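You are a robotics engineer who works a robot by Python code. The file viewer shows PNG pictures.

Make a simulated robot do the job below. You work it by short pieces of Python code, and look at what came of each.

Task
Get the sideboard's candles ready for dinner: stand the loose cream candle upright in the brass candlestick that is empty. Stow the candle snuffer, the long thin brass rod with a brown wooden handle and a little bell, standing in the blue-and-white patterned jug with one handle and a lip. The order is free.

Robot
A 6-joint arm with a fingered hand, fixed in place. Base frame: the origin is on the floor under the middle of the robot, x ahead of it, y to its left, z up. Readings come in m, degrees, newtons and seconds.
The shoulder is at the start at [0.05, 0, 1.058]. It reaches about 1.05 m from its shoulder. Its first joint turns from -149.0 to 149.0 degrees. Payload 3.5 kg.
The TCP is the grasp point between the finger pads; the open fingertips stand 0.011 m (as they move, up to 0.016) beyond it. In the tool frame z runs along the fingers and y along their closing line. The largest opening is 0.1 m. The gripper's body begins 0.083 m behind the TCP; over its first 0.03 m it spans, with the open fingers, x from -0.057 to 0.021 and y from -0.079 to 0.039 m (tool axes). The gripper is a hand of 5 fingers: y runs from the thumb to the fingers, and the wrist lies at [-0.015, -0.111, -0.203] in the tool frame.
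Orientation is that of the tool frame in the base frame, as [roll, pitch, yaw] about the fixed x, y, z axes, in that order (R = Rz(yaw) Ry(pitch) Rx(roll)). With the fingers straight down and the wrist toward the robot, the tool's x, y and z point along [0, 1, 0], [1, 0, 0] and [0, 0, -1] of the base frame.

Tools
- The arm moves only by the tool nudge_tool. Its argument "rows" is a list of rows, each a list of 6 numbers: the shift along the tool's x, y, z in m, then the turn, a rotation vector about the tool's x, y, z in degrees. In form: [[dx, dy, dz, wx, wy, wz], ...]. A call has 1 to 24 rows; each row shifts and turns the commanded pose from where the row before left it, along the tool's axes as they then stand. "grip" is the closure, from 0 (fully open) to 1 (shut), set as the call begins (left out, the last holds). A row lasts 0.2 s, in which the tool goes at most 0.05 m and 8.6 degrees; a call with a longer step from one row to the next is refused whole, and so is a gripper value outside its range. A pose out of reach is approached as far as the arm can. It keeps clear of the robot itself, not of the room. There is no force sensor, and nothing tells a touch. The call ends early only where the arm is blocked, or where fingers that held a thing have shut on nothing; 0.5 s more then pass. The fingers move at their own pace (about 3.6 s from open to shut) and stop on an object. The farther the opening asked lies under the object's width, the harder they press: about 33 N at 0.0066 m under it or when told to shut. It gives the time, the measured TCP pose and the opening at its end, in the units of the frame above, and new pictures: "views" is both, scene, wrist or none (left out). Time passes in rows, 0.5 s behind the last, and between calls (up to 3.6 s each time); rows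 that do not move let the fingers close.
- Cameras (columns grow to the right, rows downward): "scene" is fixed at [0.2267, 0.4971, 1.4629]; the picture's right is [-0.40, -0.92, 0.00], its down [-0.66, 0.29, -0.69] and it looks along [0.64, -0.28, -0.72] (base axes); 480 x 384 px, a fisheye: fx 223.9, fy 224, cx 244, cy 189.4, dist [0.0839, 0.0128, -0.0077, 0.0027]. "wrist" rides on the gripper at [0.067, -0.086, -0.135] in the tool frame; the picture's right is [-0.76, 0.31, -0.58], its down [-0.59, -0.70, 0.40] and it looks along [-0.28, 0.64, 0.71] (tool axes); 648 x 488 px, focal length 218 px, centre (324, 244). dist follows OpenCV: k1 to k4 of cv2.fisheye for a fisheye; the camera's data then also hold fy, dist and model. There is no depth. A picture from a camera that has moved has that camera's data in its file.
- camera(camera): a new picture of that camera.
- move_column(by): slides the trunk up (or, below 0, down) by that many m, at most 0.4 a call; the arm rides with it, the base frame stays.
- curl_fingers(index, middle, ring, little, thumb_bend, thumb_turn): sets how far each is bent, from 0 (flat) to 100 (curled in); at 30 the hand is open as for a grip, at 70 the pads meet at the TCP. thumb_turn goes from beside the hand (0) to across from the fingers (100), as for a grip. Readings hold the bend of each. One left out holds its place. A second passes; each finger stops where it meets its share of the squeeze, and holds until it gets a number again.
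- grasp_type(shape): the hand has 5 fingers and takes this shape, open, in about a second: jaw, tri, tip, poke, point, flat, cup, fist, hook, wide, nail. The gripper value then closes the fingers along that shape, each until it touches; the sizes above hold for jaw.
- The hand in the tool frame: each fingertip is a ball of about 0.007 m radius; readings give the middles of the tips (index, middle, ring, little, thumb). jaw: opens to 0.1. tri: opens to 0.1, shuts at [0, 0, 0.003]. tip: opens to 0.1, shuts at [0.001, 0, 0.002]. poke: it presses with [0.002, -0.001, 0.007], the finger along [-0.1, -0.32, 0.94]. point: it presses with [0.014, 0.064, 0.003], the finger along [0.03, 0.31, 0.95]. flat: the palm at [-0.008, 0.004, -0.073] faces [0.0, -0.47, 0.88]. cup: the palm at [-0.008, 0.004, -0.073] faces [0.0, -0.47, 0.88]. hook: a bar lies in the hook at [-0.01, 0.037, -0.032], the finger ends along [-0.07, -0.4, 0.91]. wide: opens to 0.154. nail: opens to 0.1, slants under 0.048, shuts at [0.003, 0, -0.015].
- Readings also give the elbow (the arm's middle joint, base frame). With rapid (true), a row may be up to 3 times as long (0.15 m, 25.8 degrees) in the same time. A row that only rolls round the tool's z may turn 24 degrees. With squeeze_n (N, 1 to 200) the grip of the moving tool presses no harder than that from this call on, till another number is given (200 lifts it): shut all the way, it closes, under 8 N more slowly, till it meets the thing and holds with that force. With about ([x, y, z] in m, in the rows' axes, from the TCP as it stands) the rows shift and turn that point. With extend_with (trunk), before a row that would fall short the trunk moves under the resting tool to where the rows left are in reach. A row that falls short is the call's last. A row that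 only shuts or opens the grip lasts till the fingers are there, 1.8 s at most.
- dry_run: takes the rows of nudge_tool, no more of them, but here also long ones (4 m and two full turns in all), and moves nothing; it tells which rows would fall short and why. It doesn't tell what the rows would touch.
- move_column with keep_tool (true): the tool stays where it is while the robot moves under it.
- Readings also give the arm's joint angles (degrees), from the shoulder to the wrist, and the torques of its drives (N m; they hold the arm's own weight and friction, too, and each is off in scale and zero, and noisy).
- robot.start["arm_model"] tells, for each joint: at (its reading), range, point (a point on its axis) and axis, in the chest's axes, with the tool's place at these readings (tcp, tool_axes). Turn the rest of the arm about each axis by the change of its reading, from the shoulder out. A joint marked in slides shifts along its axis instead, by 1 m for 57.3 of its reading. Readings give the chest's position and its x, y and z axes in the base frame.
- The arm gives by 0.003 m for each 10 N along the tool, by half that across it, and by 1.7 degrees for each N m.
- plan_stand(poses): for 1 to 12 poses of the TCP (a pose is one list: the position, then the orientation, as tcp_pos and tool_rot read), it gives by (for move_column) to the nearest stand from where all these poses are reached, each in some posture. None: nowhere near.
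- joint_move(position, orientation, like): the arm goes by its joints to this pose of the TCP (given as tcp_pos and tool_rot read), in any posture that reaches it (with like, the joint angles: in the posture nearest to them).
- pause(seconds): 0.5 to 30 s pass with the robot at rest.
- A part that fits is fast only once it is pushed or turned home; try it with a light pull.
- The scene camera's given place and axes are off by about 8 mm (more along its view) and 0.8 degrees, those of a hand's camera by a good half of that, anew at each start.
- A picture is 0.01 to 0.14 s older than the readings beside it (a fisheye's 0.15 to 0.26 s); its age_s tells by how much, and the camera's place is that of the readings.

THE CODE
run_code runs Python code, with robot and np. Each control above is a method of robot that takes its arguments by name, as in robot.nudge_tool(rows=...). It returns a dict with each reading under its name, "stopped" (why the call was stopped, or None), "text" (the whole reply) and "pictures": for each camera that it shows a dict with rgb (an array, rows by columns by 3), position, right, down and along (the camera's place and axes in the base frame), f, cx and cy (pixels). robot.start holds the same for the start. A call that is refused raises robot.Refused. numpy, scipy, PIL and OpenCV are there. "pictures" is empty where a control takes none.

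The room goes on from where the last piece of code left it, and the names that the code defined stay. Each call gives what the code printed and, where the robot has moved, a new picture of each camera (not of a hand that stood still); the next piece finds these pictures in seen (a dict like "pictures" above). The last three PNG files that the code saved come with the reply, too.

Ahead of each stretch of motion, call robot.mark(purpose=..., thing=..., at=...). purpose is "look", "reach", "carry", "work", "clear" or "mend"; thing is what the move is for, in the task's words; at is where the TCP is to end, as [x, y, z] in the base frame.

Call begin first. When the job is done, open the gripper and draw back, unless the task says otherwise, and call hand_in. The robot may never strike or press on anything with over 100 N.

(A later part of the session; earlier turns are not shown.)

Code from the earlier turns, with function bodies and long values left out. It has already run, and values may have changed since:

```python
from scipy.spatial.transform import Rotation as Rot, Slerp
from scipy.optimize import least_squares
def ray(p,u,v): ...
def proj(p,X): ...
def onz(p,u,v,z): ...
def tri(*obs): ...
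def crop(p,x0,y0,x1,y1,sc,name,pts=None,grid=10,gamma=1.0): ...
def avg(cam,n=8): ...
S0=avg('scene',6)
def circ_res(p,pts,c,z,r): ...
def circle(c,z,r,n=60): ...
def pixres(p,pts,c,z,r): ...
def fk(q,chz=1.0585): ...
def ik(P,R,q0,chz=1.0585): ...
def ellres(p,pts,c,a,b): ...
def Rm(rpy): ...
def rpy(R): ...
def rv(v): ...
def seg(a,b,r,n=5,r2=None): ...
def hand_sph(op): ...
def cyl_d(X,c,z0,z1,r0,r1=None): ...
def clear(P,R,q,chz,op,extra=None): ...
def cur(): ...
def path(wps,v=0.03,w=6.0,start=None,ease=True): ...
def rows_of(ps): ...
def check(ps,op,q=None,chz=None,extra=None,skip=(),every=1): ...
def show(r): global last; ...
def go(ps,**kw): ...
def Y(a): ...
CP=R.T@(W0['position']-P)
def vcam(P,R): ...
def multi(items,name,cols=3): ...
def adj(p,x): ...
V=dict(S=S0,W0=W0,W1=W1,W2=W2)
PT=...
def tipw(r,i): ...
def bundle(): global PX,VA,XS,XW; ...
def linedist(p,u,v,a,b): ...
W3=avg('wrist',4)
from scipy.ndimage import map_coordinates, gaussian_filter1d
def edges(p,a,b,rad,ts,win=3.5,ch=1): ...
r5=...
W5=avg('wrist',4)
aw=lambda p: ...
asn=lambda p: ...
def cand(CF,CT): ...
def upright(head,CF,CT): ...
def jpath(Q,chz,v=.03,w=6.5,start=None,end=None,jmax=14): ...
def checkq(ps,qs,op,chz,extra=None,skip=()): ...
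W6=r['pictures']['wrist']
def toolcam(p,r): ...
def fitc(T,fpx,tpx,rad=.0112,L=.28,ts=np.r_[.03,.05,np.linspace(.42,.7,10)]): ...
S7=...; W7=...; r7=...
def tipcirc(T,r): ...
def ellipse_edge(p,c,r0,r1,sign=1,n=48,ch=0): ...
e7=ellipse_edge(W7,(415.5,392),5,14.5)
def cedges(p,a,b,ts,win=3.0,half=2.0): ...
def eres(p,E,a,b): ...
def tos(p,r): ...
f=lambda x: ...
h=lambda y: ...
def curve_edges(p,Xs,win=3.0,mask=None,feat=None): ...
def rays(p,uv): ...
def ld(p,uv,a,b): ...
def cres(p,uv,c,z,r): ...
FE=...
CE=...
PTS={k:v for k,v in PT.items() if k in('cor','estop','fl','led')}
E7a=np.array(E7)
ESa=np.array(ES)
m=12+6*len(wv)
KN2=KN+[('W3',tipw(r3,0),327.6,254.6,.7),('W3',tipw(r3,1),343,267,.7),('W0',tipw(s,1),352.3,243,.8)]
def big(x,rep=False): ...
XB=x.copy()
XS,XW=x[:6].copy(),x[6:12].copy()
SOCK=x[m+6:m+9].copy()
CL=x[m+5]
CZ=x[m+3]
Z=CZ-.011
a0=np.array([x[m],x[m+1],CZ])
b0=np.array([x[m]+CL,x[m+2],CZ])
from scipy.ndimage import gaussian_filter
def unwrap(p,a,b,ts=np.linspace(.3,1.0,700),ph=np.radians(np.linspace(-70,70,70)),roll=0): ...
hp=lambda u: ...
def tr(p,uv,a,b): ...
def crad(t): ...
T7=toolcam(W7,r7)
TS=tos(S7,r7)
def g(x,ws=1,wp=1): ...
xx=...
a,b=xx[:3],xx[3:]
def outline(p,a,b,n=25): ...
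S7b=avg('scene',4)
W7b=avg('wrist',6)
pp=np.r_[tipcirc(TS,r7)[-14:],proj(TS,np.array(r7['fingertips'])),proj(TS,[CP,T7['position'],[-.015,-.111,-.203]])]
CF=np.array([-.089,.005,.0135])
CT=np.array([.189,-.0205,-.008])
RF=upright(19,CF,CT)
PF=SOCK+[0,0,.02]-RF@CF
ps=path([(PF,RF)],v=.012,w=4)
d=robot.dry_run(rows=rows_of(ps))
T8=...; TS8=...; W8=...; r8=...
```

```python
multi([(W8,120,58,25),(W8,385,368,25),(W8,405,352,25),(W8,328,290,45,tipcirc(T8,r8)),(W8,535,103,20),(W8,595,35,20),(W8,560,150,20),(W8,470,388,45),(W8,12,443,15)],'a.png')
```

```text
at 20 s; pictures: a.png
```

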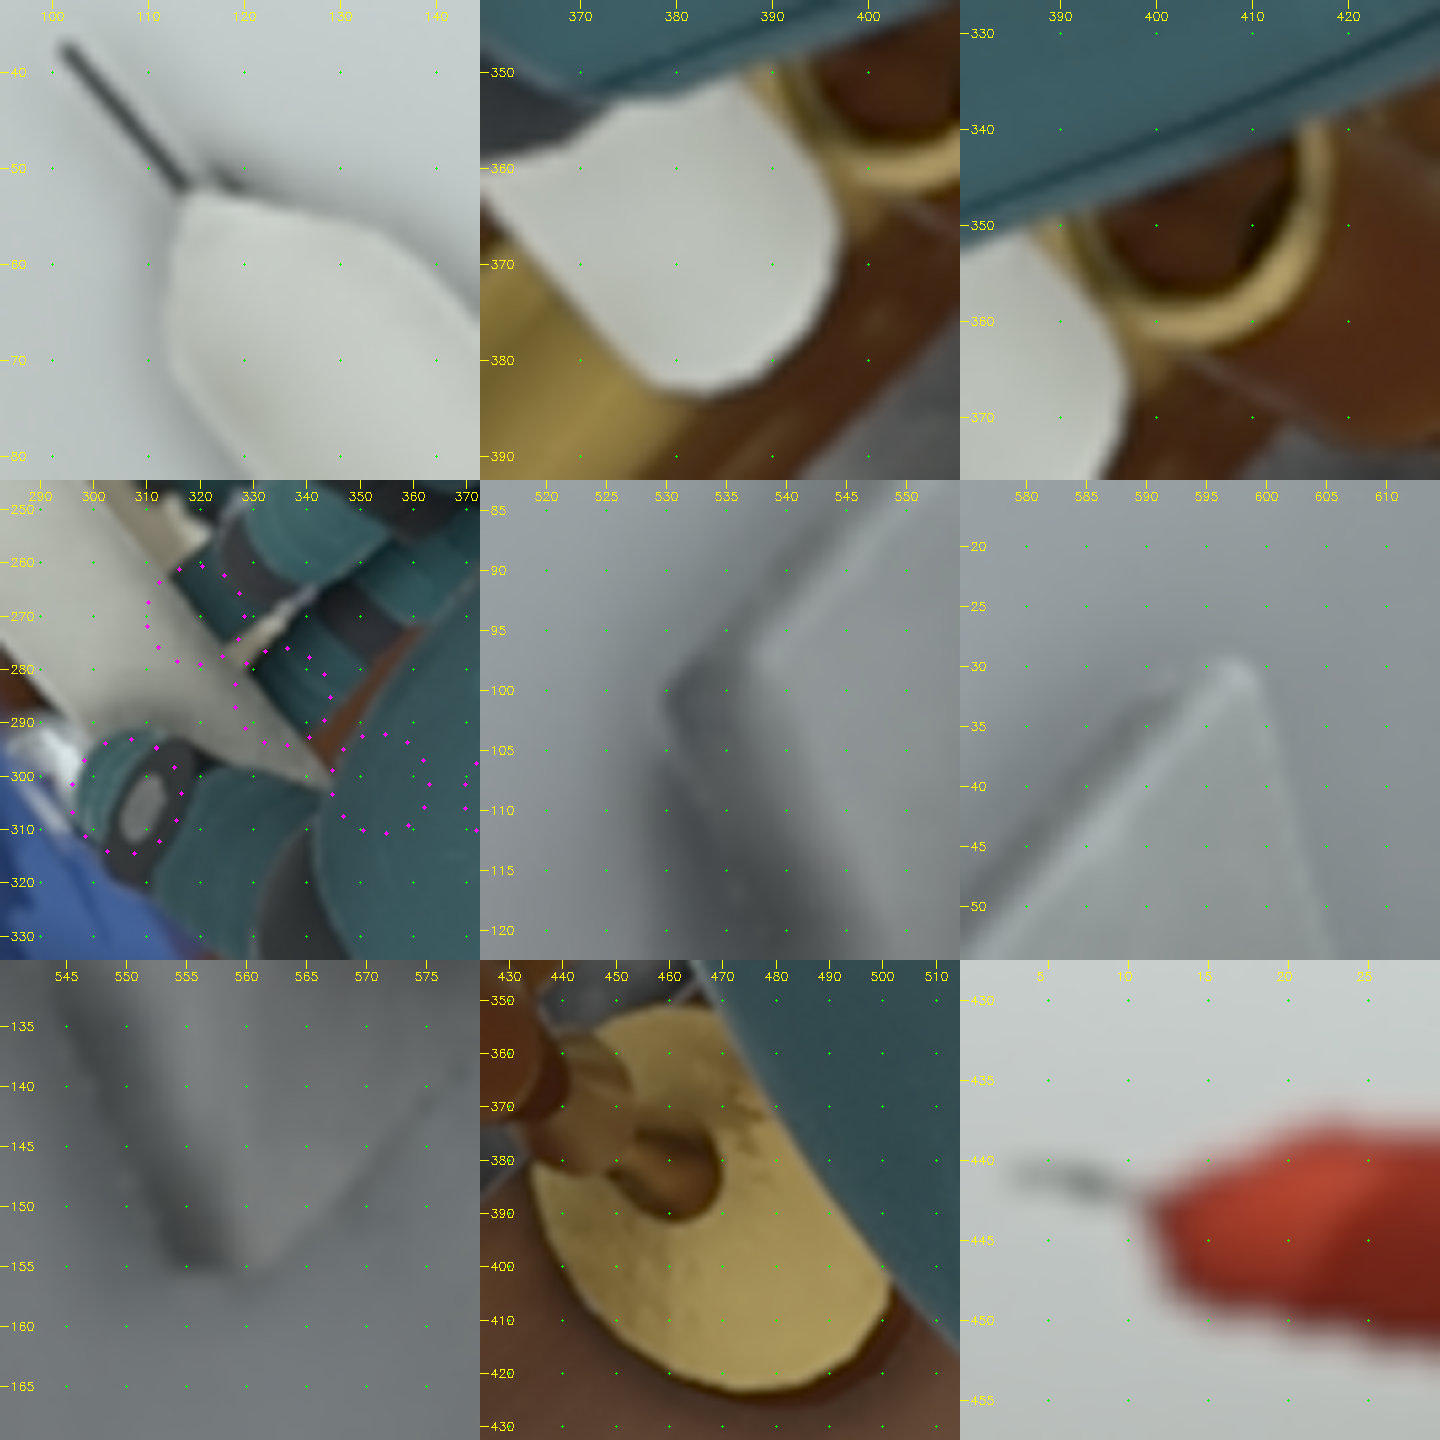

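```python
def footcirc(a,b,n=36,r=.01115):
    ax=(b-a)/np.linalg.norm(b-a);u=np.cross(ax,[.3,.5,.2]);u/=np.linalg.norm(u);v=np.cross(ax,u);k=np.linspace(0,2*np.pi,n)
    return a+r*(np.cos(k)[:,None]*u+np.sin(k)[:,None]*v)
def footres(p,uv,a,b,r=.01115):
    ax=(b-a)/np.linalg.norm(b-a);d=rays(p,uv);X=p['position']+d*(((a-p['position'])@ax)/(d@ax))[:,None];return np.linalg.norm(X-a,axis=1)-r
def arc(p,c,a0_,a1_,r0,r1,n=12,ch=2,sign=-1):
    g=p['rgb'][...,ch].astype(float);out=[]
    for a in np.radians(np.linspace(a0_,a1_,n)):
        u=np.linspace(r0,r1,150);pp=np.array(c)+u[:,None]*[np.cos(a),np.sin(a)];v=map_coordinates(g,[pp[:,1],pp[:,0]],order=3)
        out.append(pp[(sign*np.gradient(gaussian_filter1d(v,3))).argmax()])
    return np.array(out)
def heldobs(T,fpx,tpx,x0):
    F=arc(T,fpx,-15,110,7,19)
    f0=lambda x:np.r_[footres(T,F,x[:3],x[3:])/.0005,(proj(T,x[:3])[0]-fpx)/3,proj(T,x[3:])[0]-tpx,(np.linalg.norm(x[:3]-x[3:])-CL)/.001,((x[:3]*.68+x[3:]*.32)[2]-.005)/.002]
    x=least_squares(f0,x0).x
    for _ in range(2):
        E=np.array(cedges(T,x[:3],x[3:],np.r_[.015,.03,.045,np.linspace(.42,.94,30)],win=2.5))[:,2:]
        def f1(x):
            t,rr=tr(T,E,x[:3],x[3:]);return np.r_[(rr-crad(t))/.0005,f0(x)[:len(F)],(proj(T,x[3:])[0]-tpx)/.5,(np.linalg.norm(x[:3]-x[3:])-CL)/.0005]
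        x=least_squares(f1,x,loss='soft_l1').x
    return dict(E=E,F=F,tip=np.array(tpx),x=x)
T5=toolcam(W5,r5);T6=toolcam(W6,dict(tcp_pos=[0.676,0.3314,0.9894],tool_rot=[-179.6,-7.0,20.9]))
xi=np.array([-.087,-.02,.005,.187,.04,.005])
H5=heldobs(T5,(396.5,371),(125.7,76),xi);H6=heldobs(T6,(398.3,365.7),(106,79.5),xi);H8=heldobs(T8,(385,369),(114.3,52.3),xi)
print(H5['x'],H6['x'],H8['x'])
V['W8']=W8
SE={'W7':e7,'W8':arc(W8,(404,346),-20,160,6,14,n=16,ch=0,sign=1)}
FE['W8']=curve_edges(aw(W8),circle(SOCK[:2],XB[m+10],XB[m+11],40),3,lambda u,v:(v>383 and u<470) or v>406 or(v<358 and 449<u<464))
PTS['plate']=[('W7',563.5,174.5),('W2',336.3,78.7),('W8',538.7,97.5)];PTS['plate2']=[('W7',622,122.5),('W8',597,31)];PTS['plate3']=[('W6',202.5,34.7),('W2',315.3,112),('W8',560,155.5)]
HELD={'W5':(r5,H5),'W8':(r8,H8)}
SH={'W8':dict(foot=(160.3,139.6),tip=(161.7,56.3),E=np.array(cedges(TS8,H8['x'][:3],H8['x'][3:],np.r_[.03,.07,.11,.15,np.linspace(.5,.9,6)],win=2,half=1))[:,2:])}
KN3=KN2+[('S',tipw(r7,4),160,112.7,.6),('S',tipw(r8,4),158.3,115.3,.6)]
par=dict(XS=XS,XW=XW,can=XB[m:m+6],stk=XB[m+6:m+12])
def run_big(rep=True):
    global XS,XW,SOCK,CL,CZ,Z,CV
    wv=[k for k in V if k[0]=='W']
    for k in wv: par.setdefault('n'+k,np.zeros(6))
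    for n in PTS: par.setdefault('p'+n,tri(*[((aw if c[0]=='W' else asn)(V[c]),u,v) for c,u,v in PTS[n]])[0])
    for k in HELD: par.setdefault('h'+k,HELD[k][1]['x'])
    keys=list(par);off=np.cumsum([0]+[len(par[k]) for k in keys])
    def F(x,rep=False):
        p={k:x[off[i]:off[i+1]] for i,k in enumerate(keys)};C={'S':adj(S0,p['XS'])};e={}
        for k in wv: C[k]=adj(adj(V[k],p['XW']),p['n'+k])
        e['pri']=np.r_[p['XS']/[.005,.005,.012,.5,.5,.5],p['XW']/[.003,.003,.008,.35,.35,.35]];e['noise']=np.concatenate([p['n'+k]/([.0004]*3+[.1]*3) for k in wv])
        cx0,cy0,cy1,cz,cr,L=p['can'];sx,sy,sz,sr,fz,fr=p['stk'];a=np.array([cx0,cy0,cz]);b=np.array([cx0+L,cy1,cz])
        for c in CE: e['ce'+c]=(np.abs(ld(C[c],CE[c],a,b))-cr)/(np.linalg.norm(C[c]['position']-(a+b)/2)/218*.8)
        e['cb']=np.concatenate([(proj(C[c],a)[0]-[u,v])/.5 for c,u,v in PT['cb']]);e['ct']=np.concatenate([(proj(C[c],b)[0]-[u,v])/.7 for c,u,v in PT['ctip']])
        e['sock']=np.concatenate([(proj(C[c],[sx,sy,sz])[0]-[u,v])/.4 for c,u,v in PT['sock'][:3]])
        for c in SE: e['se'+c]=cres(C[c],SE[c],np.array([sx,sy]),sz,sr)/1.0
        for c in FE: e['fe'+c]=cres(C[c],FE[c],np.array([sx,sy]),fz,fr)/1.2
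        e['fs']=(proj(C['S'],[sx,sy,fz])[0]-[173,167.8])/.5
        e['kn']=np.concatenate([(proj(C[c],X)[0]-[u,v])/sg for c,X,u,v,sg in KN3])
        for n in PTS:
            X=p['p'+n];e[n]=np.concatenate([(proj(C[c],X)[0]-[u,v])/(.5 if n[:3] not in('pla','cor') else .9) for c,u,v in PTS[n]]+([[X[2]/.002]] if n=='fl' else []))
        for k,(r,H) in HELD.items():
            P=np.array(r['tcp_pos']);R=Rm(r['tool_rot']);a=P+R@p['h'+k][:3];b=P+R@p['h'+k][3:];t,rr=tr(C[k],H['E'],a,b)
            e['he'+k]=(rr-crad(t)*cr/.01115)/.001;e['hf'+k]=footres(C[k],H['F'],a,b,cr)/.0008
            e['ht'+k]=np.r_[(proj(C[k],b)[0]-H['tip'])/.6,(np.linalg.norm(a-b)-L)/.0003]
            if k in SH:
                t,rr=tr(C['S'],SH[k]['E'],a,b);e['hs'+k]=(rr-crad(t))/.003;e['hp'+k]=np.r_[(proj(C['S'],a)[0]-SH[k]['foot'])/.5,(proj(C['S'],b)[0]-SH[k]['tip'])/.8]
        if rep:
            for k,v in e.items(): print(k,v.round(1) if len(v)<14 or k=='kn' else (float(v.mean().round(2)),float(v.std().round(2))))
            return C
        return np.concatenate(list(e.values()))
    rb=least_squares(F,np.concatenate([par[k] for k in keys]),x_scale='jac',loss='soft_l1',f_scale=2);sd=np.sqrt(np.diag(np.linalg.inv(rb.jac.T@rb.jac)))
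    for i,k in enumerate(keys):
        par[k]=rb.x[off[i]:off[i+1]].copy()
        if k[0]!='n': print(k,par[k],sd[off[i]:off[i+1]])
    CV=F(rb.x,True);XS,XW=par['XS'],par['XW'];SOCK=par['stk'][:3];CL=par['can'][5];CZ=par['can'][3];Z=CZ-.011
run_big()
CF,CT=par['hW8'][:3],par['hW8'][3:];P,R=cur();print('foot',P+R@CF,'tip',P+R@CT)
```

```text
[-0.0856 -0.0229  0.0044  0.1827  0.0457  0.006 ] [-0.0853 -0.0163  0.0039  0.1862  0.0377  0.0091] [-0.0824 -0.0227  0.0115  0.1862  0.0444 -0.0066]
XS [ 0.0021  0.0004  0.0023 -0.1121  0.5345 -0.1522] [0.002  0.0017 0.0015 0.1526 0.1651 0.1057]
XW [-0.0015  0.      0.0122 -0.6509 -0.2447 -0.4267] [0.0005 0.0006 0.0008 0.1311 0.1086 0.0822]
can [0.5898 0.3055 0.3056 0.894  0.0111 0.2762] [0.0008 0.0007 0.0007 0.001  0.0001 0.0013]
stk [0.9498 0.4789 1.0142 0.0116 0.892  0.0361] [0.0017 0.0006 0.0014 0.0002 0.002  0.0003]
pcor [0.526  0.0744 0.8799] [0.0013 0.0013 0.003 ]
pestop [ 0.1859 -0.1692  0.2529] [0.0039 0.0063 0.0118]
pfl [ 0.4068  0.5422 -0.0001] [0.0025 0.0022 0.002 ]
pled [ 0.0839 -0.2309  0.2386] [0.0057 0.0091 0.0142]
pplate [1.0076 0.2033 1.0422] [0.0035 0.003  0.0022]
pplate2 [1.0107 0.1214 1.0401] [0.0068 0.0093 0.0048]
pplate3 [1.0152 0.1976 0.955 ] [0.0034 0.0027 0.0028]
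hW5 [-0.0857 -0.0224  0.0048  0.182   0.0456  0.0058] [0.0044 0.0018 0.0038 0.0032 0.0033 0.0035]
hW8 [-0.086  -0.0211  0.0151  0.1819  0.0411 -0.0104] [0.0019 0.001  0.0017 0.0016 0.0016 0.0016]
pri [ 0.4  0.1  0.2 -0.2  1.1 -0.3 -0.5  0.   1.5 -1.9 -0.7 -1.2]
noise (-0.02, 0.29)
ceW0 [0.  0.1 0.1 0.1 0.  0.1 0. ]
ceW1 (0.21, 0.07)
ceW2 (0.23, 0.14)
ceW3 (0.0, 0.15)
ceW4 (-0.0, 0.1)
cb [-0.4 -0.5 -0.4 -0.2  1.   1.3]
ct [-0.4  0.3  0.1 -0.2  0.   0.5]
sock [ 0.5  0.2 -0.5 -0.1  0.5  1.6]
seW7 (0.08, 0.35)
seW8 (-0.3, 0.8)
feW1 (0.03, 0.14)
feW2 (0.03, 0.21)
feW7 (-0.06, 0.16)
feW8 (-0.02, 0.2)
fs [ 0. -1.]
kn [ 0.6 -0.3  1.3 -0.9 -0.2  0.3 -0.2 -0.   0.3 -0.9 -0.1 -0.1 -0.1 -0.2 -0.2 -0.1  0.2  1.2  0.6  0.9 -0.7  0.7 -0.1 -0.5  0.4 -0.8 -0.6 -1.1]
cor [-0.3 -0.3  0.   0.4 -0.3 -0.6]
estop [ 0.3  0.2  0.  -0.1 -0.5  0.1]
fl [-0.   0.2  0.1  0.1 -0.4 -0.3 -0. ]
led [ 0.3 -0.1 -0.3  0.3]
plate [ 0.3 -0.8 -0.8  0.  -0.3  0.3]
plate2 [-0.  -0.1  0.   0.1]
plate3 [-0.   0.1 -0.8  0.  -0.  -0.5]
heW5 (0.07, 0.07)
hfW5 [-0.4 -0.1  0.  -0.2 -0.1  0.2  0.   0.   0.3 -0.   0.1 -0. ]
htW5 [ 0.6 -0.6 -0. ]
heW8 (-0.17, 0.18)
hfW8 [ 0.3  0.2  0.1  0.2  0.1  0.2 -0.  -0.1  0.2 -0.1 -0.1 -0.4]
htW8 [0.1 0.  0.1]
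hsW8 (0.03, 0.5)
hpW8 [ 0.6  0.8 -0.8  0.3]
foot [0.9271 0.4975 1.042 ] tip [0.9866 0.4366 1.3047]
at 20 s; pictures: none, as the robot has not moved
```

```python
STK=SOCK[:2].copy()
RF=upright(20,CF,CT);P,R=cur()
RF=Slerp([0,1],Rot.from_matrix([R,RF]))(0.93).as_matrix();PF=SOCK+[0,0,.013]-RF@CF
print(RF@(CT-CF)/CL)
n=11;u=(1-np.cos(np.linspace(0,np.pi,n+1)))/2;sl=Slerp([0,1],Rot.from_matrix([R,RF]));f0=P+R@CF;f1=PF+RF@CF
ps=[((f0+(f1-f0)*k)-sl(k).as_matrix()@CF,sl(k).as_matrix()) for k in u]
check(ps,.02,extra=cand(CF,CT),every=3,skip=[('candle','stick')])
d=robot.dry_run(rows=rows_of(ps));print(d['text'])
def snap(r,name='a.png'):
    Wn=avg('wrist',5);Sn=avg('scene',3);T=toolcam(Wn,r);TSn=tos(Sn,r);print(r['fingertips'])
    o=np.r_[outline(T,CF,CT),proj(aw(Wn),np.r_[circle(SOCK[:2],SOCK[2],.015,24),circle(SOCK[:2],par['stk'][4],par['stk'][5],30)])]
    multi([(Wn,*proj(T,CT)[0],30,o),(Wn,*proj(T,CF)[0]+5,30),(Wn,*proj(T,CF)[0]+5,30,o),(Wn,328,290,45),(Wn,440,410,70,o),(Sn,165,140,35)],name)
    return Wn,Sn,T,TSn
if d['text'].startswith('every'):
    r9=go(ps,views='both');W9,S9,T9,TS9=snap(r9)
```

```text
[ 0.0154 -0.0156  0.9999]
0 [0.942 0.472 1.127] [-30.5  89.8  17.3 108.1  20.6 -15.6]  [(0.002, 'candle', 'wall'), (0.035, 'boom', 'shade'), (0.035, 'fing', 'wall')]
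3 [0.943 0.472 1.126] [-30.5  89.3  17.3 102.3  20.2 -12.5]  [(0.008, 'candle', 'wall'), (0.034, 'boom', 'shade'), (0.034, 'fing', 'wall')]
6 [0.945 0.472 1.122] [-30.3  88.2  17.4  88.4  19.7  -4.5]  [(0.02, 'candle', 'wall'), (0.031, 'fing', 'wall'), (0.034, 'boom', 'shade')]
9 [0.947 0.472 1.118] [-30.1  87.2  17.6  75.9  19.9   2.8]  [(0.029, 'fing', 'wall'), (0.032, 'boom', 'shade'), (0.032, 'candle', 'wall')]
11 [0.947 0.472 1.117] [-30.1  86.9  17.6  73.1  20.1   4.4]  [(0.028, 'fing', 'wall'), (0.031, 'boom', 'shade'), (0.035, 'candle', 'wall')]
every row is in reach
fingertips at the last pose, as now bent (base frame): [[0.959, 0.467, 1.126], [0.958, 0.464, 1.107], [0.952, 0.461, 1.09], [0.951, 0.448, 1.076], [0.938, 0.485, 1.119]]
{'stopped': None, 't': 22.8, 'tcp_pos': [0.9482, 0.4726, 1.1163], 'tool_rot': [113.6, -77.2, 113.9], 'opening': 0.0048, 'bend': [67.0, 66.0, 71.0, 70.0, 63.0, 100.0], 'joint angles': [-29.9, 86.9, 0.0, 17.6, 73.1, 19.9, 4.6], 'joint torques': [-0.42, 24.06, -0.1, -1.95, -0.59, 0.44, -0.26], 'chest position': [-0.0009, 0.0018, 1.1398]}
[[0.01, 0.0111, 0.0039], [-0.009, 0.0114, 0.0043], [-0.0275, 0.0073, -0.0009], [-0.0433, 0.0093, -0.0113], [0.0013, -0.0174, 0.0039]]
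at 23 s; pictures: scene, wrist, a.png
```

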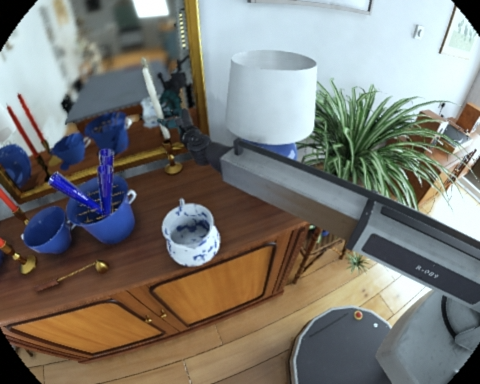

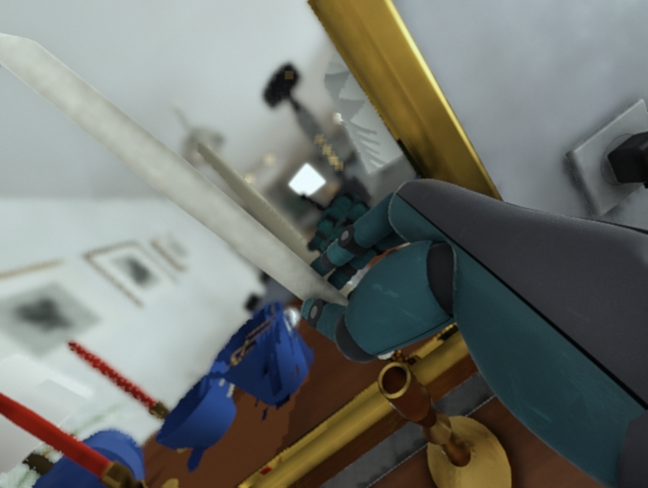

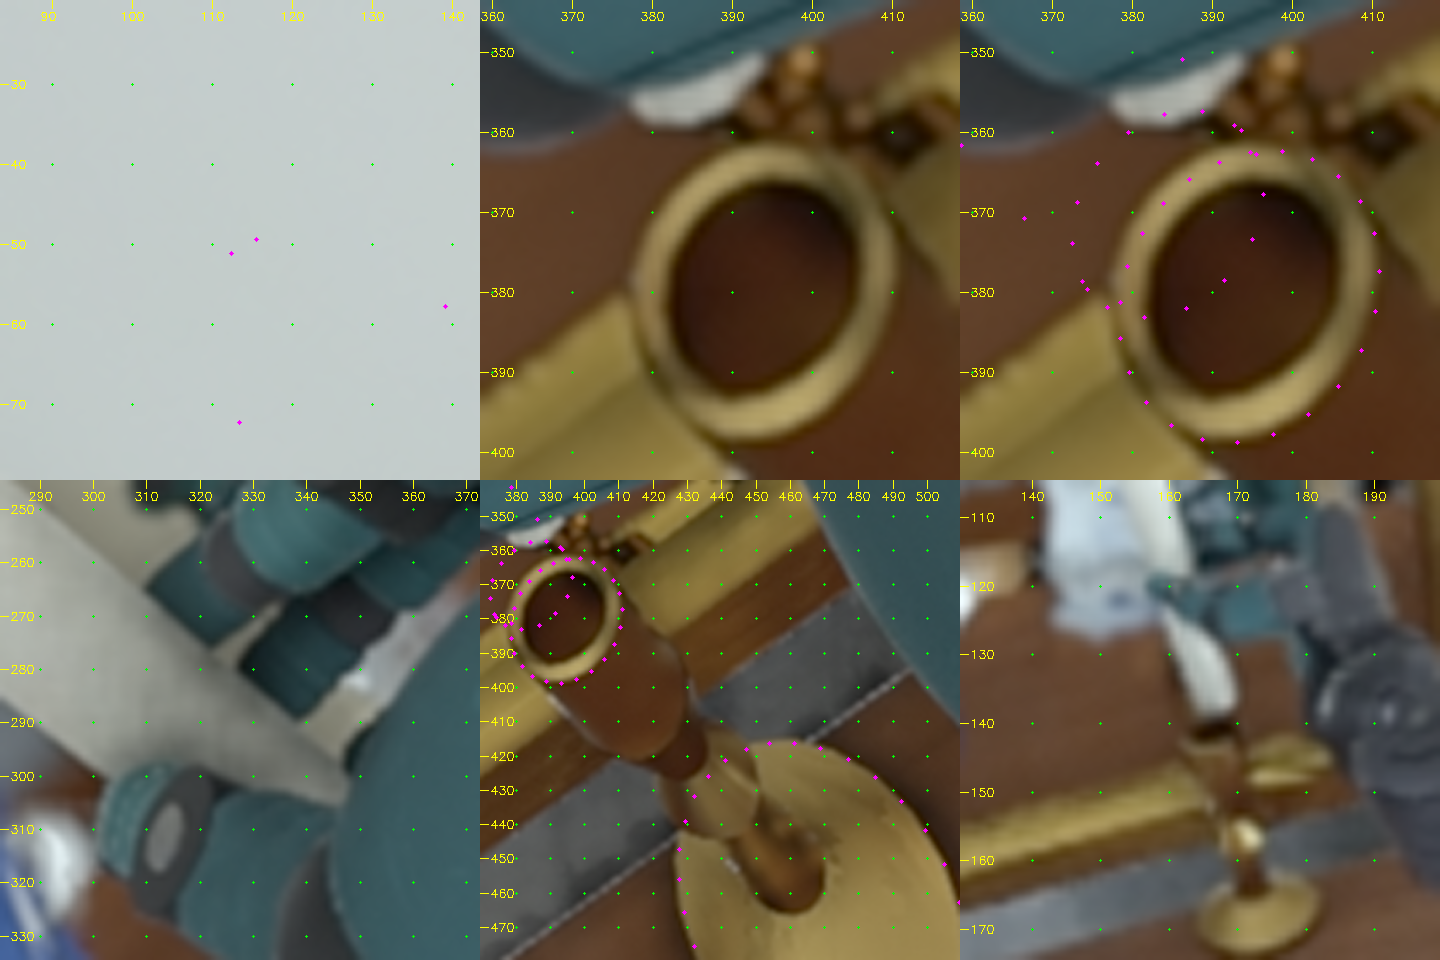

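```python
F9=arc(W9,(384,346),45,115,7,17,n=8);print(F9)
multi([(W9,25,50,30),(S9,146,65,15),(S9,165,137,15)],'a.png')
man=np.array([(100,88),(100,142),(200,172),(200,220),(290,250),(280,283)],float)
def f0(x):
    t,rr=tr(T9,man,x[:3],x[3:]);return np.r_[(rr-crad(t))/.001,footres(T9,F9,x[:3],x[3:])/.001,(proj(TS9,x[:3])[0]-[166.5,137.3])/.7,(np.linalg.norm(x[:3]-x[3:])-CL)/.001,((x[:3]*.68+x[3:]*.32)-[0,-.003,.007])/.002]
x=least_squares(f0,[-.088,-.003,.018,.187,0,-.015]).x;print(x)
for win in(5,2.5,2.5):
    E=np.array(cedges(T9,x[:3],x[3:],np.linspace(.4,.94,30),win=win))[:,2:]
    def f1(x):
        t,rr=tr(T9,E,x[:3],x[3:]);return np.r_[(rr-crad(t))/.0005,f0(x)[6:]]
    x=least_squares(f1,x,loss='soft_l1').x;print(x)
crop(W9,0,20,440,420,3,'b.png',grid=20,gamma=1.3,pts=np.r_[E,proj(T9,footcirc(x[:3],x[3:],16))])
print(proj(TS9,x.reshape(2,3)),outline(T9,x[:3],x[3:])[48:52])
```

```text
[[391.987  353.987 ]
 [390.6712 355.5275]
 [389.1991 357.1494]
 [387.2187 358.0125]
 [385.1248 358.8569]
 [382.8752 358.8569]
 [380.5728 358.7904]
 [378.4889 357.8185]]
[-0.0882 -0.0007  0.0212  0.1849 -0.0028 -0.0205]
[-0.0874 -0.0009  0.0195  0.1867 -0.0005 -0.0143]
[-0.0872 -0.0009  0.0193  0.187  -0.0001 -0.0137]
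[-0.0871 -0.001   0.019   0.1871  0.     -0.0134]
[[167.2975 135.2983]
 [141.7292  66.7855]] [[19.8879 78.105 ]
 [51.8353 55.3338]
 [ 9.9621 48.6298]
 [14.0898 45.8342]]
at 23 s; pictures: a.png, b.png
```

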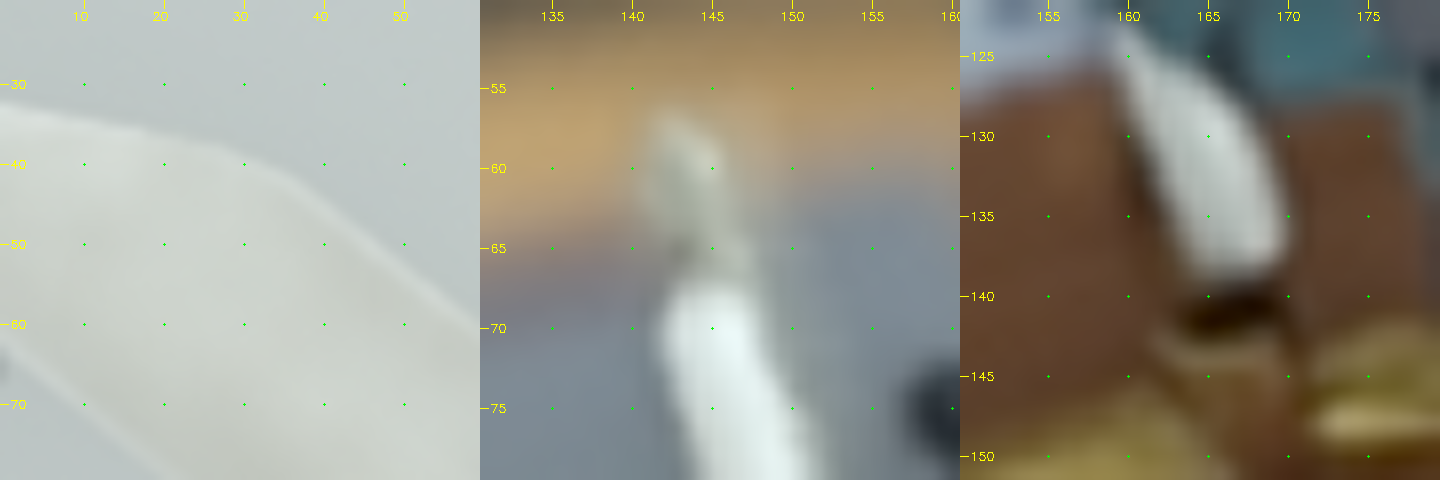

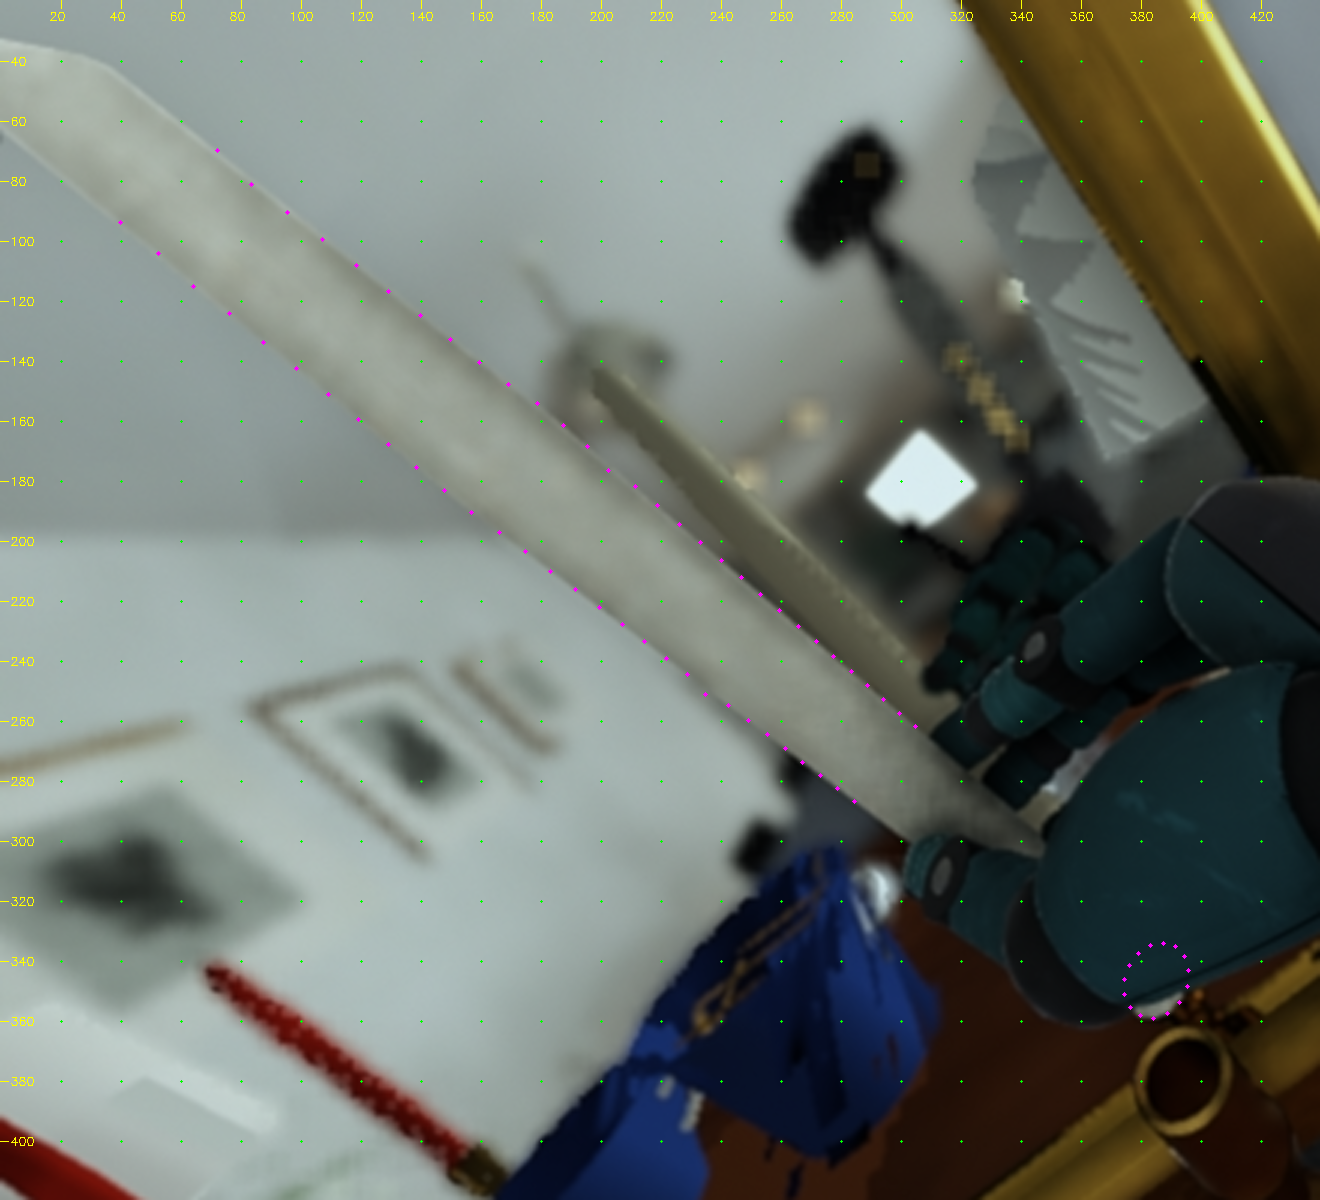

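```python
V['W9']=W9;SE['W9']=ellipse_edge(W9,(394,379.5),6,15.5,n=32)
FE['W9']=curve_edges(aw(W9),circle(SOCK[:2],par['stk'][4],par['stk'][5],40),3,lambda u,v:not(u<450 and v<445))
HELD['W9']=(r9,dict(E=E,F=F9,tip=np.array([-8.5,30.6]),x=x))
SH['W9']=dict(foot=(166.6,136.3),tip=(143.5,66.3),E=np.array(cedges(TS9,x[:3],x[3:],np.r_[.03,.07,.11,np.linspace(.55,.9,6)],win=2.2,half=1))[:,2:])
run_big()
CF,CT=par['hW9'][:3],par['hW9'][3:];P,R=cur();print('foot-sock',P+R@CF-SOCK,'axis',R@(CT-CF)/CL, 'at grip',CF+(CT-CF)*(-CF[0]/(CT-CF)[0]))
```

```text
XS [ 0.0004  0.0013  0.0016 -0.0417  0.6756 -0.1334] [0.002  0.0016 0.0015 0.1499 0.1629 0.0993]
XW [-0.0015 -0.0001  0.0118 -0.6766 -0.2457 -0.4105] [0.0005 0.0005 0.0008 0.1266 0.1071 0.0749]
can [0.5895 0.3058 0.3057 0.8943 0.0111 0.2768] [0.0008 0.0007 0.0006 0.001  0.0001 0.0013]
stk [0.9495 0.479  1.0145 0.0115 0.8924 0.0361] [0.0016 0.0005 0.0013 0.0001 0.0019 0.0002]
pcor [0.5256 0.0747 0.8803] [0.0013 0.0012 0.003 ]
pestop [ 0.1851 -0.1694  0.2528] [0.004  0.0063 0.0118]
pfl [0.4064 0.5423 0.0001] [0.0024 0.0021 0.002 ]
pled [ 0.0825 -0.232   0.2372] [0.0058 0.0092 0.0143]
pplate [1.0073 0.2034 1.0424] [0.0034 0.003  0.0022]
pplate2 [1.0104 0.1217 1.0404] [0.0067 0.0092 0.0048]
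pplate3 [1.0148 0.1979 0.9555] [0.0034 0.0027 0.0027]
hW5 [-0.0861 -0.0226  0.0049  0.1821  0.0454  0.0054] [0.0044 0.0018 0.0038 0.0032 0.0033 0.0035]
hW8 [-0.086  -0.0213  0.0149  0.1825  0.0412 -0.0104] [0.0019 0.001  0.0017 0.0016 0.0016 0.0016]
hW9 [-0.0865 -0.0019  0.0187  0.1876 -0.0038 -0.0203] [0.0017 0.0009 0.0016 0.0019 0.0013 0.0017]
pri [ 0.1  0.3  0.1 -0.1  1.4 -0.3 -0.5 -0.   1.5 -1.9 -0.7 -1.2]
noise (-0.02, 0.32)
ceW0 [0.1 0.1 0.1 0.1 0.1 0.1 0.1]
ceW1 (0.25, 0.07)
ceW2 (0.28, 0.15)
ceW3 (0.1, 0.15)
ceW4 (0.11, 0.1)
cb [-0.6 -0.4 -0.5 -0.1  0.9  1.3]
ct [-0.4  0.3  0.1 -0.2  0.   0.2]
sock [ 0.5  0.2 -0.4 -0.   0.3  1.7]
seW7 (0.05, 0.36)
seW8 (-0.31, 0.8)
seW9 (0.04, 0.33)
feW1 (0.02, 0.14)
feW2 (0.03, 0.21)
feW7 (-0.06, 0.16)
feW8 (-0.03, 0.19)
feW9 (0.01, 0.23)
fs [-0.2 -0.9]
kn [ 0.6 -0.3  1.3 -0.9  0.1  0.1  0.1 -0.1  0.4 -0.9 -0.  -0.1  0.  -0.2 -0.6  0.   0.4  1.3  0.6  0.9 -0.7  0.7 -0.2 -0.5  0.5 -0.7 -0.6 -1. ]
cor [-0.3 -0.2  0.   0.5 -0.4 -0.6]
estop [ 0.4  0.2  0.1 -0.1 -0.7  0.1]
fl [ 0.1  0.1  0.2  0.  -0.7  0.1  0. ]
led [ 0.4 -0.1 -0.4  0.4]
plate [ 0.3 -0.8 -0.8  0.  -0.3  0.3]
plate2 [-0.  -0.1  0.   0.1]
plate3 [ 0.   0.1 -0.8 -0.1 -0.  -0.4]
heW5 (0.15, 0.07)
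hfW5 [-0.4 -0.1  0.  -0.2 -0.1  0.1 -0.  -0.   0.2 -0.   0.1  0. ]
htW5 [ 0.5 -0.7 -0.1]
heW8 (-0.09, 0.18)
hfW8 [ 0.4  0.2  0.1  0.1  0.1  0.2 -0.1 -0.1  0.2 -0.1 -0.1 -0.4]
htW8 [0. 0. 0.]
hsW8 (0.02, 0.47)
hpW8 [ 0.5  1.  -0.7  0.2]
heW9 (-0.33, 0.3)
hfW9 [ 0.   0.1  0.4  0.1  0.1 -0.2  0.  -0.1]
htW9 [ 0.5 -0.3  0.3]
hsW9 (-0.02, 0.85)
hpW9 [ 1.1 -1.7 -0.9  1. ]
foot-sock [ 0.0178 -0.009   0.0154] axis [-0.1896  0.1024  0.9768] at grip [ 0.     -0.0025  0.0064]
at 23 s; pictures: none, as the robot has not moved
```

```python
T9=toolcam(W9,r9);H=HELD['W9'][1]
for zz in(.003,.0064,.009):
    def f1(x):
        t,rr=tr(T9,H['E'],x[:3],x[3:]);return np.r_[(rr-crad(t))/.001,footres(T9,F9,x[:3],x[3:])/.0005,(proj(T9,x[3:])[0]-H['tip']),(np.linalg.norm(x[:3]-x[3:])-CL)/.0002,((x[:3]*.685+x[3:]*.315)[2]-zz)/.0001]
    r=least_squares(f1,np.r_[CF,CT]);print(zz,r.x,P+R@r.x[:3]-SOCK,r.fun[:len(H['E'])].mean())
tgt=SOCK+[0,0,.0065]-R@CF
ps=path([(tgt,R)],v=.005)
r10=go(ps,views='both');W10,S10,T10,TS10=snap(r10)
P,R=cur();print(P+R@CF-SOCK)
```

```text
0.003 [-0.0764 -0.0061  0.0089  0.1997  0.003  -0.0099] [ 0.0072 -0.0114  0.0253] -0.16263073131447803
0.0064 [-0.0853 -0.002   0.018   0.1891 -0.003  -0.0189] [ 0.0172 -0.0093  0.0166] -0.3652794206070255
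0.009 [-0.0923  0.0012  0.0254  0.1795 -0.0085 -0.027 ] [ 0.0252 -0.0074  0.0098] -0.6350130360938085
{'stopped': None, 't': 24.5, 'tcp_pos': [0.9302, 0.48, 1.1071], 'tool_rot': [113.8, -77.2, 113.7], 'opening': 0.0086, 'bend': [66.0, 67.0, 72.0, 70.0, 63.0, 100.0], 'joint angles': [-31.2, 86.2, 0.0, 17.0, 72.3, 21.3, 5.5], 'joint torques': [-0.25, 23.21, 0.24, -1.87, -0.66, 0.45, -0.21], 'chest position': [-0.0009, 0.0018, 1.1398]}
[[0.003, 0.0109, 0.0041], [-0.0095, 0.0113, 0.0041], [-0.0271, 0.0038, -0.0023], [-0.0433, 0.0093, -0.0113], [0.0013, -0.0174, 0.0039]]
[-0.0002 -0.0016  0.0062]
at 24 s; pictures: scene, wrist, a.png
```

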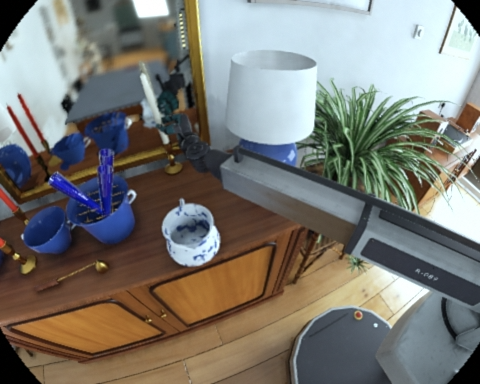

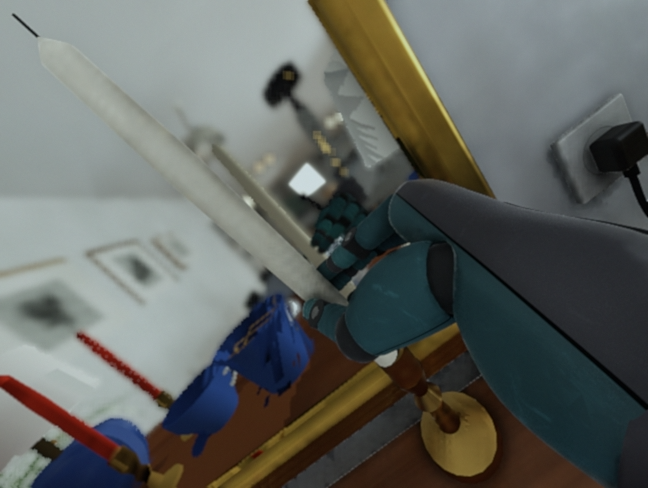

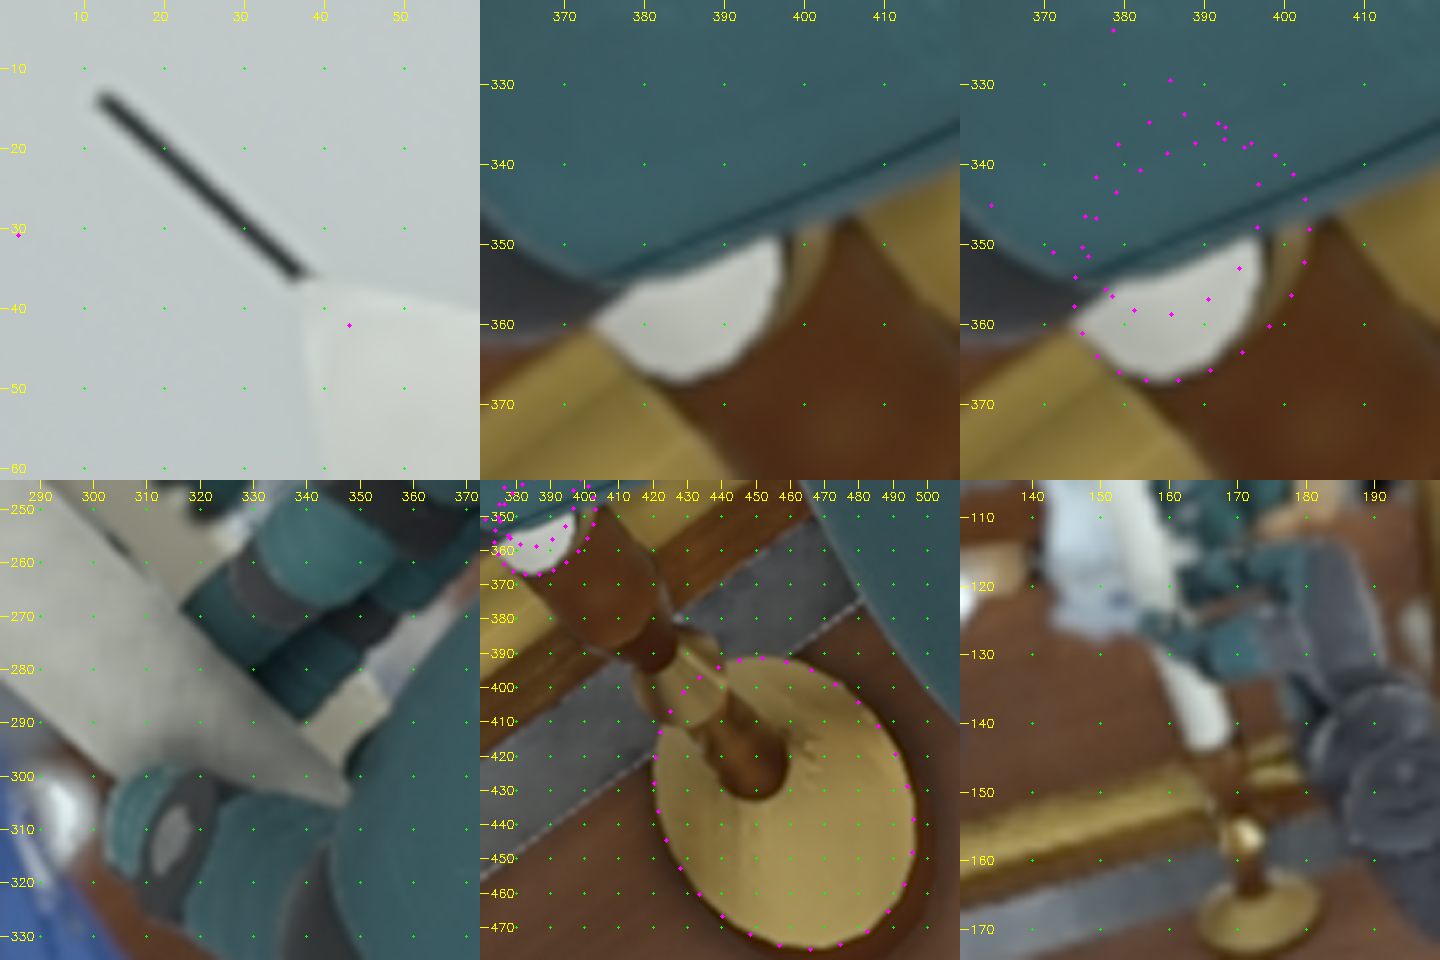

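```python
def tippx(p):
    g=p['rgb'].astype(float).mean(2)[0:110,0:170];d=gaussian_filter(g,4)-gaussian_filter(g,.7);ys,xs=np.nonzero((d>35))
    if len(xs)==0: return None
    i=(xs+ys).argmax();return int(xs[i]),int(ys[i])
log=[]
r=robot.nudge_tool(rows=[[0]*6],squeeze_n=14,views='wrist');show(r);log.append(r)
for i in range(3):
    r=robot.pause(seconds=0.5);r['pictures']=robot.camera(camera='wrist')['pictures'];log.append(r)
last=r
for r in log: print(r['t'],r['opening'],r['fingertips'],tippx(r['pictures']['wrist']))
multi([(r['pictures']['wrist'],360,320,70) for r in log],'a.png',4)
```

```text
{'stopped': None, 't': 25.2, 'tcp_pos': [0.9303, 0.4799, 1.1066], 'tool_rot': [113.8, -77.2, 113.7], 'opening': 0.0082, 'bend': [67.0, 66.0, 71.0, 70.0, 62.0, 100.0], 'joint angles': [-31.2, 86.2, 0.0, 17.0, 72.3, 21.3, 5.5], 'joint torques': [-0.4, 24.01, -0.27, -1.64, -0.56, 0.42, -0.18], 'chest position': [-0.0009, 0.0018, 1.1398]}
25.2 0.0082 [[0.0064, 0.0122, 0.0027], [-0.011, 0.0121, 0.0044], [-0.0254, 0.006, -0.0026], [-0.0433, 0.0093, -0.0113], [-0.0005, -0.0183, 0.0025]] (23, 39)
25.7 0.0115 [[0.0055, 0.0129, 0.0042], [-0.011, 0.0121, 0.0044], [-0.0268, 0.007, -0.0019], [-0.0433, 0.0093, -0.0113], [-0.0013, -0.0168, 0.003]] (38, 35)
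26.2 0.0127 [[0.0055, 0.0129, 0.0042], [-0.011, 0.0121, 0.0044], [-0.0271, 0.0065, -0.0022], [-0.0433, 0.0093, -0.0113], [0.0003, -0.0167, 0.0034]] (42, 34)
26.7 0.0127 [[0.0055, 0.0129, 0.0042], [-0.011, 0.0121, 0.0044], [-0.0271, 0.0065, -0.0022], [-0.0433, 0.0093, -0.0113], [0.0003, -0.0167, 0.0034]] (47, 35)
at 27 s; pictures: scene, wrist, a.png
```

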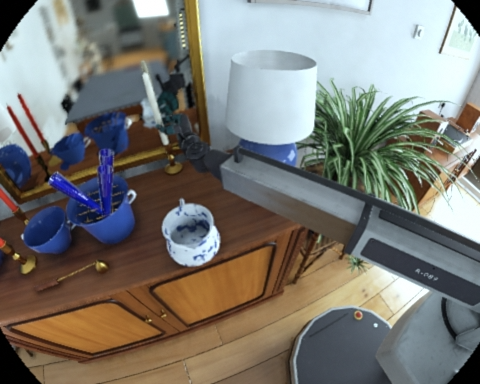

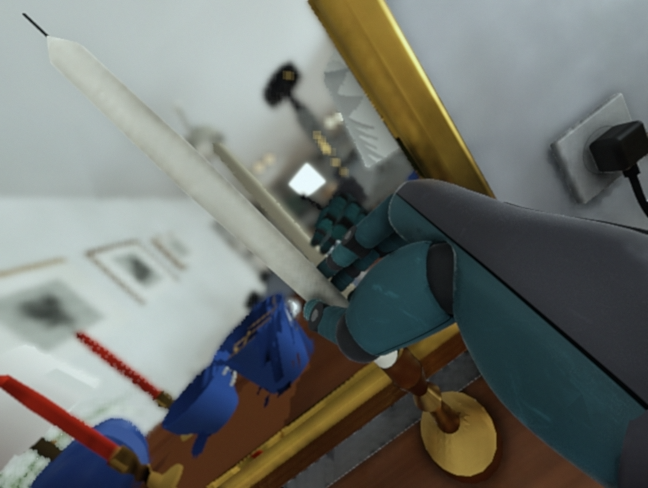

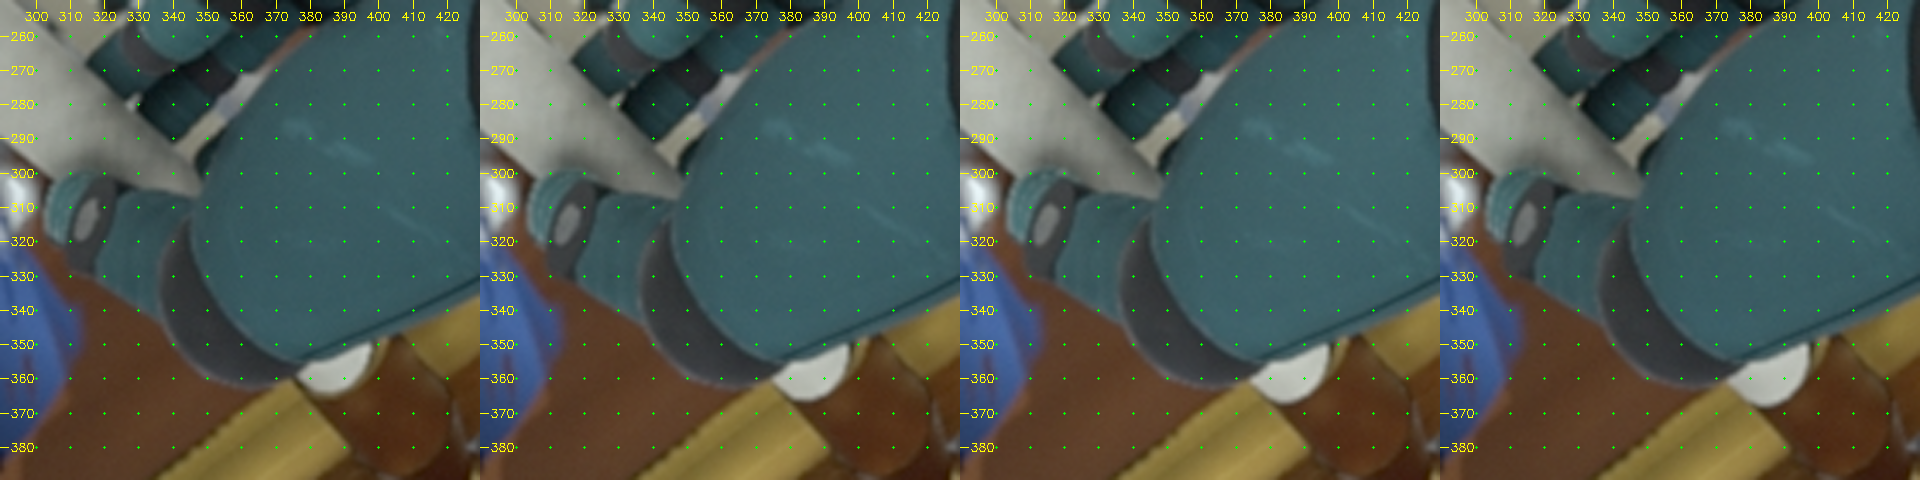

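```python
log=[]
for i in range(3):
    r=robot.pause(seconds=0.5);r['pictures']=robot.camera(camera='wrist')['pictures'];log.append(r)
show(r)
for r in log: print(r['t'],r['opening'],r['fingertips'],tippx(r['pictures']['wrist']))
r11=r;W11,S11,T11,TS11=snap(r)
tp=tippx(W11)
multi([(W11,*tp,15),(W11,388,357,20),(S11,165,140,15),(S11,143,72,15)],'a.png',4)
```

```text
{'stopped': None, 't': 28.2, 'tcp_pos': [0.9303, 0.4799, 1.1066], 'tool_rot': [113.8, -77.2, 113.7], 'opening': 0.0127, 'bend': [66.0, 66.0, 71.0, 70.0, 63.0, 100.0], 'joint angles': [-31.2, 86.2, 0.0, 17.0, 72.3, 21.3, 5.5], 'joint torques': [-0.18, 23.89, -0.49, -1.87, -0.6, 0.38, -0.15], 'chest position': [-0.0009, 0.0018, 1.1398]}
27.2 0.0127 [[0.0055, 0.0129, 0.0042], [-0.011, 0.0121, 0.0044], [-0.0271, 0.0065, -0.0022], [-0.0433, 0.0093, -0.0113], [0.0003, -0.0167, 0.0034]] (47, 35)
27.7 0.0127 [[0.0055, 0.0129, 0.0042], [-0.011, 0.0121, 0.0044], [-0.0271, 0.0065, -0.0022], [-0.0433, 0.0093, -0.0113], [0.0003, -0.0167, 0.0034]] (47, 35)
28.2 0.0127 [[0.0055, 0.0129, 0.0042], [-0.011, 0.0121, 0.0044], [-0.0271, 0.0065, -0.0022], [-0.0433, 0.0093, -0.0113], [0.0003, -0.0167, 0.0034]] (47, 35)
[[0.0055, 0.0129, 0.0042], [-0.011, 0.0121, 0.0044], [-0.0271, 0.0065, -0.0022], [-0.0433, 0.0093, -0.0113], [0.0003, -0.0167, 0.0034]]
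at 28 s; pictures: scene, wrist, a.png
```

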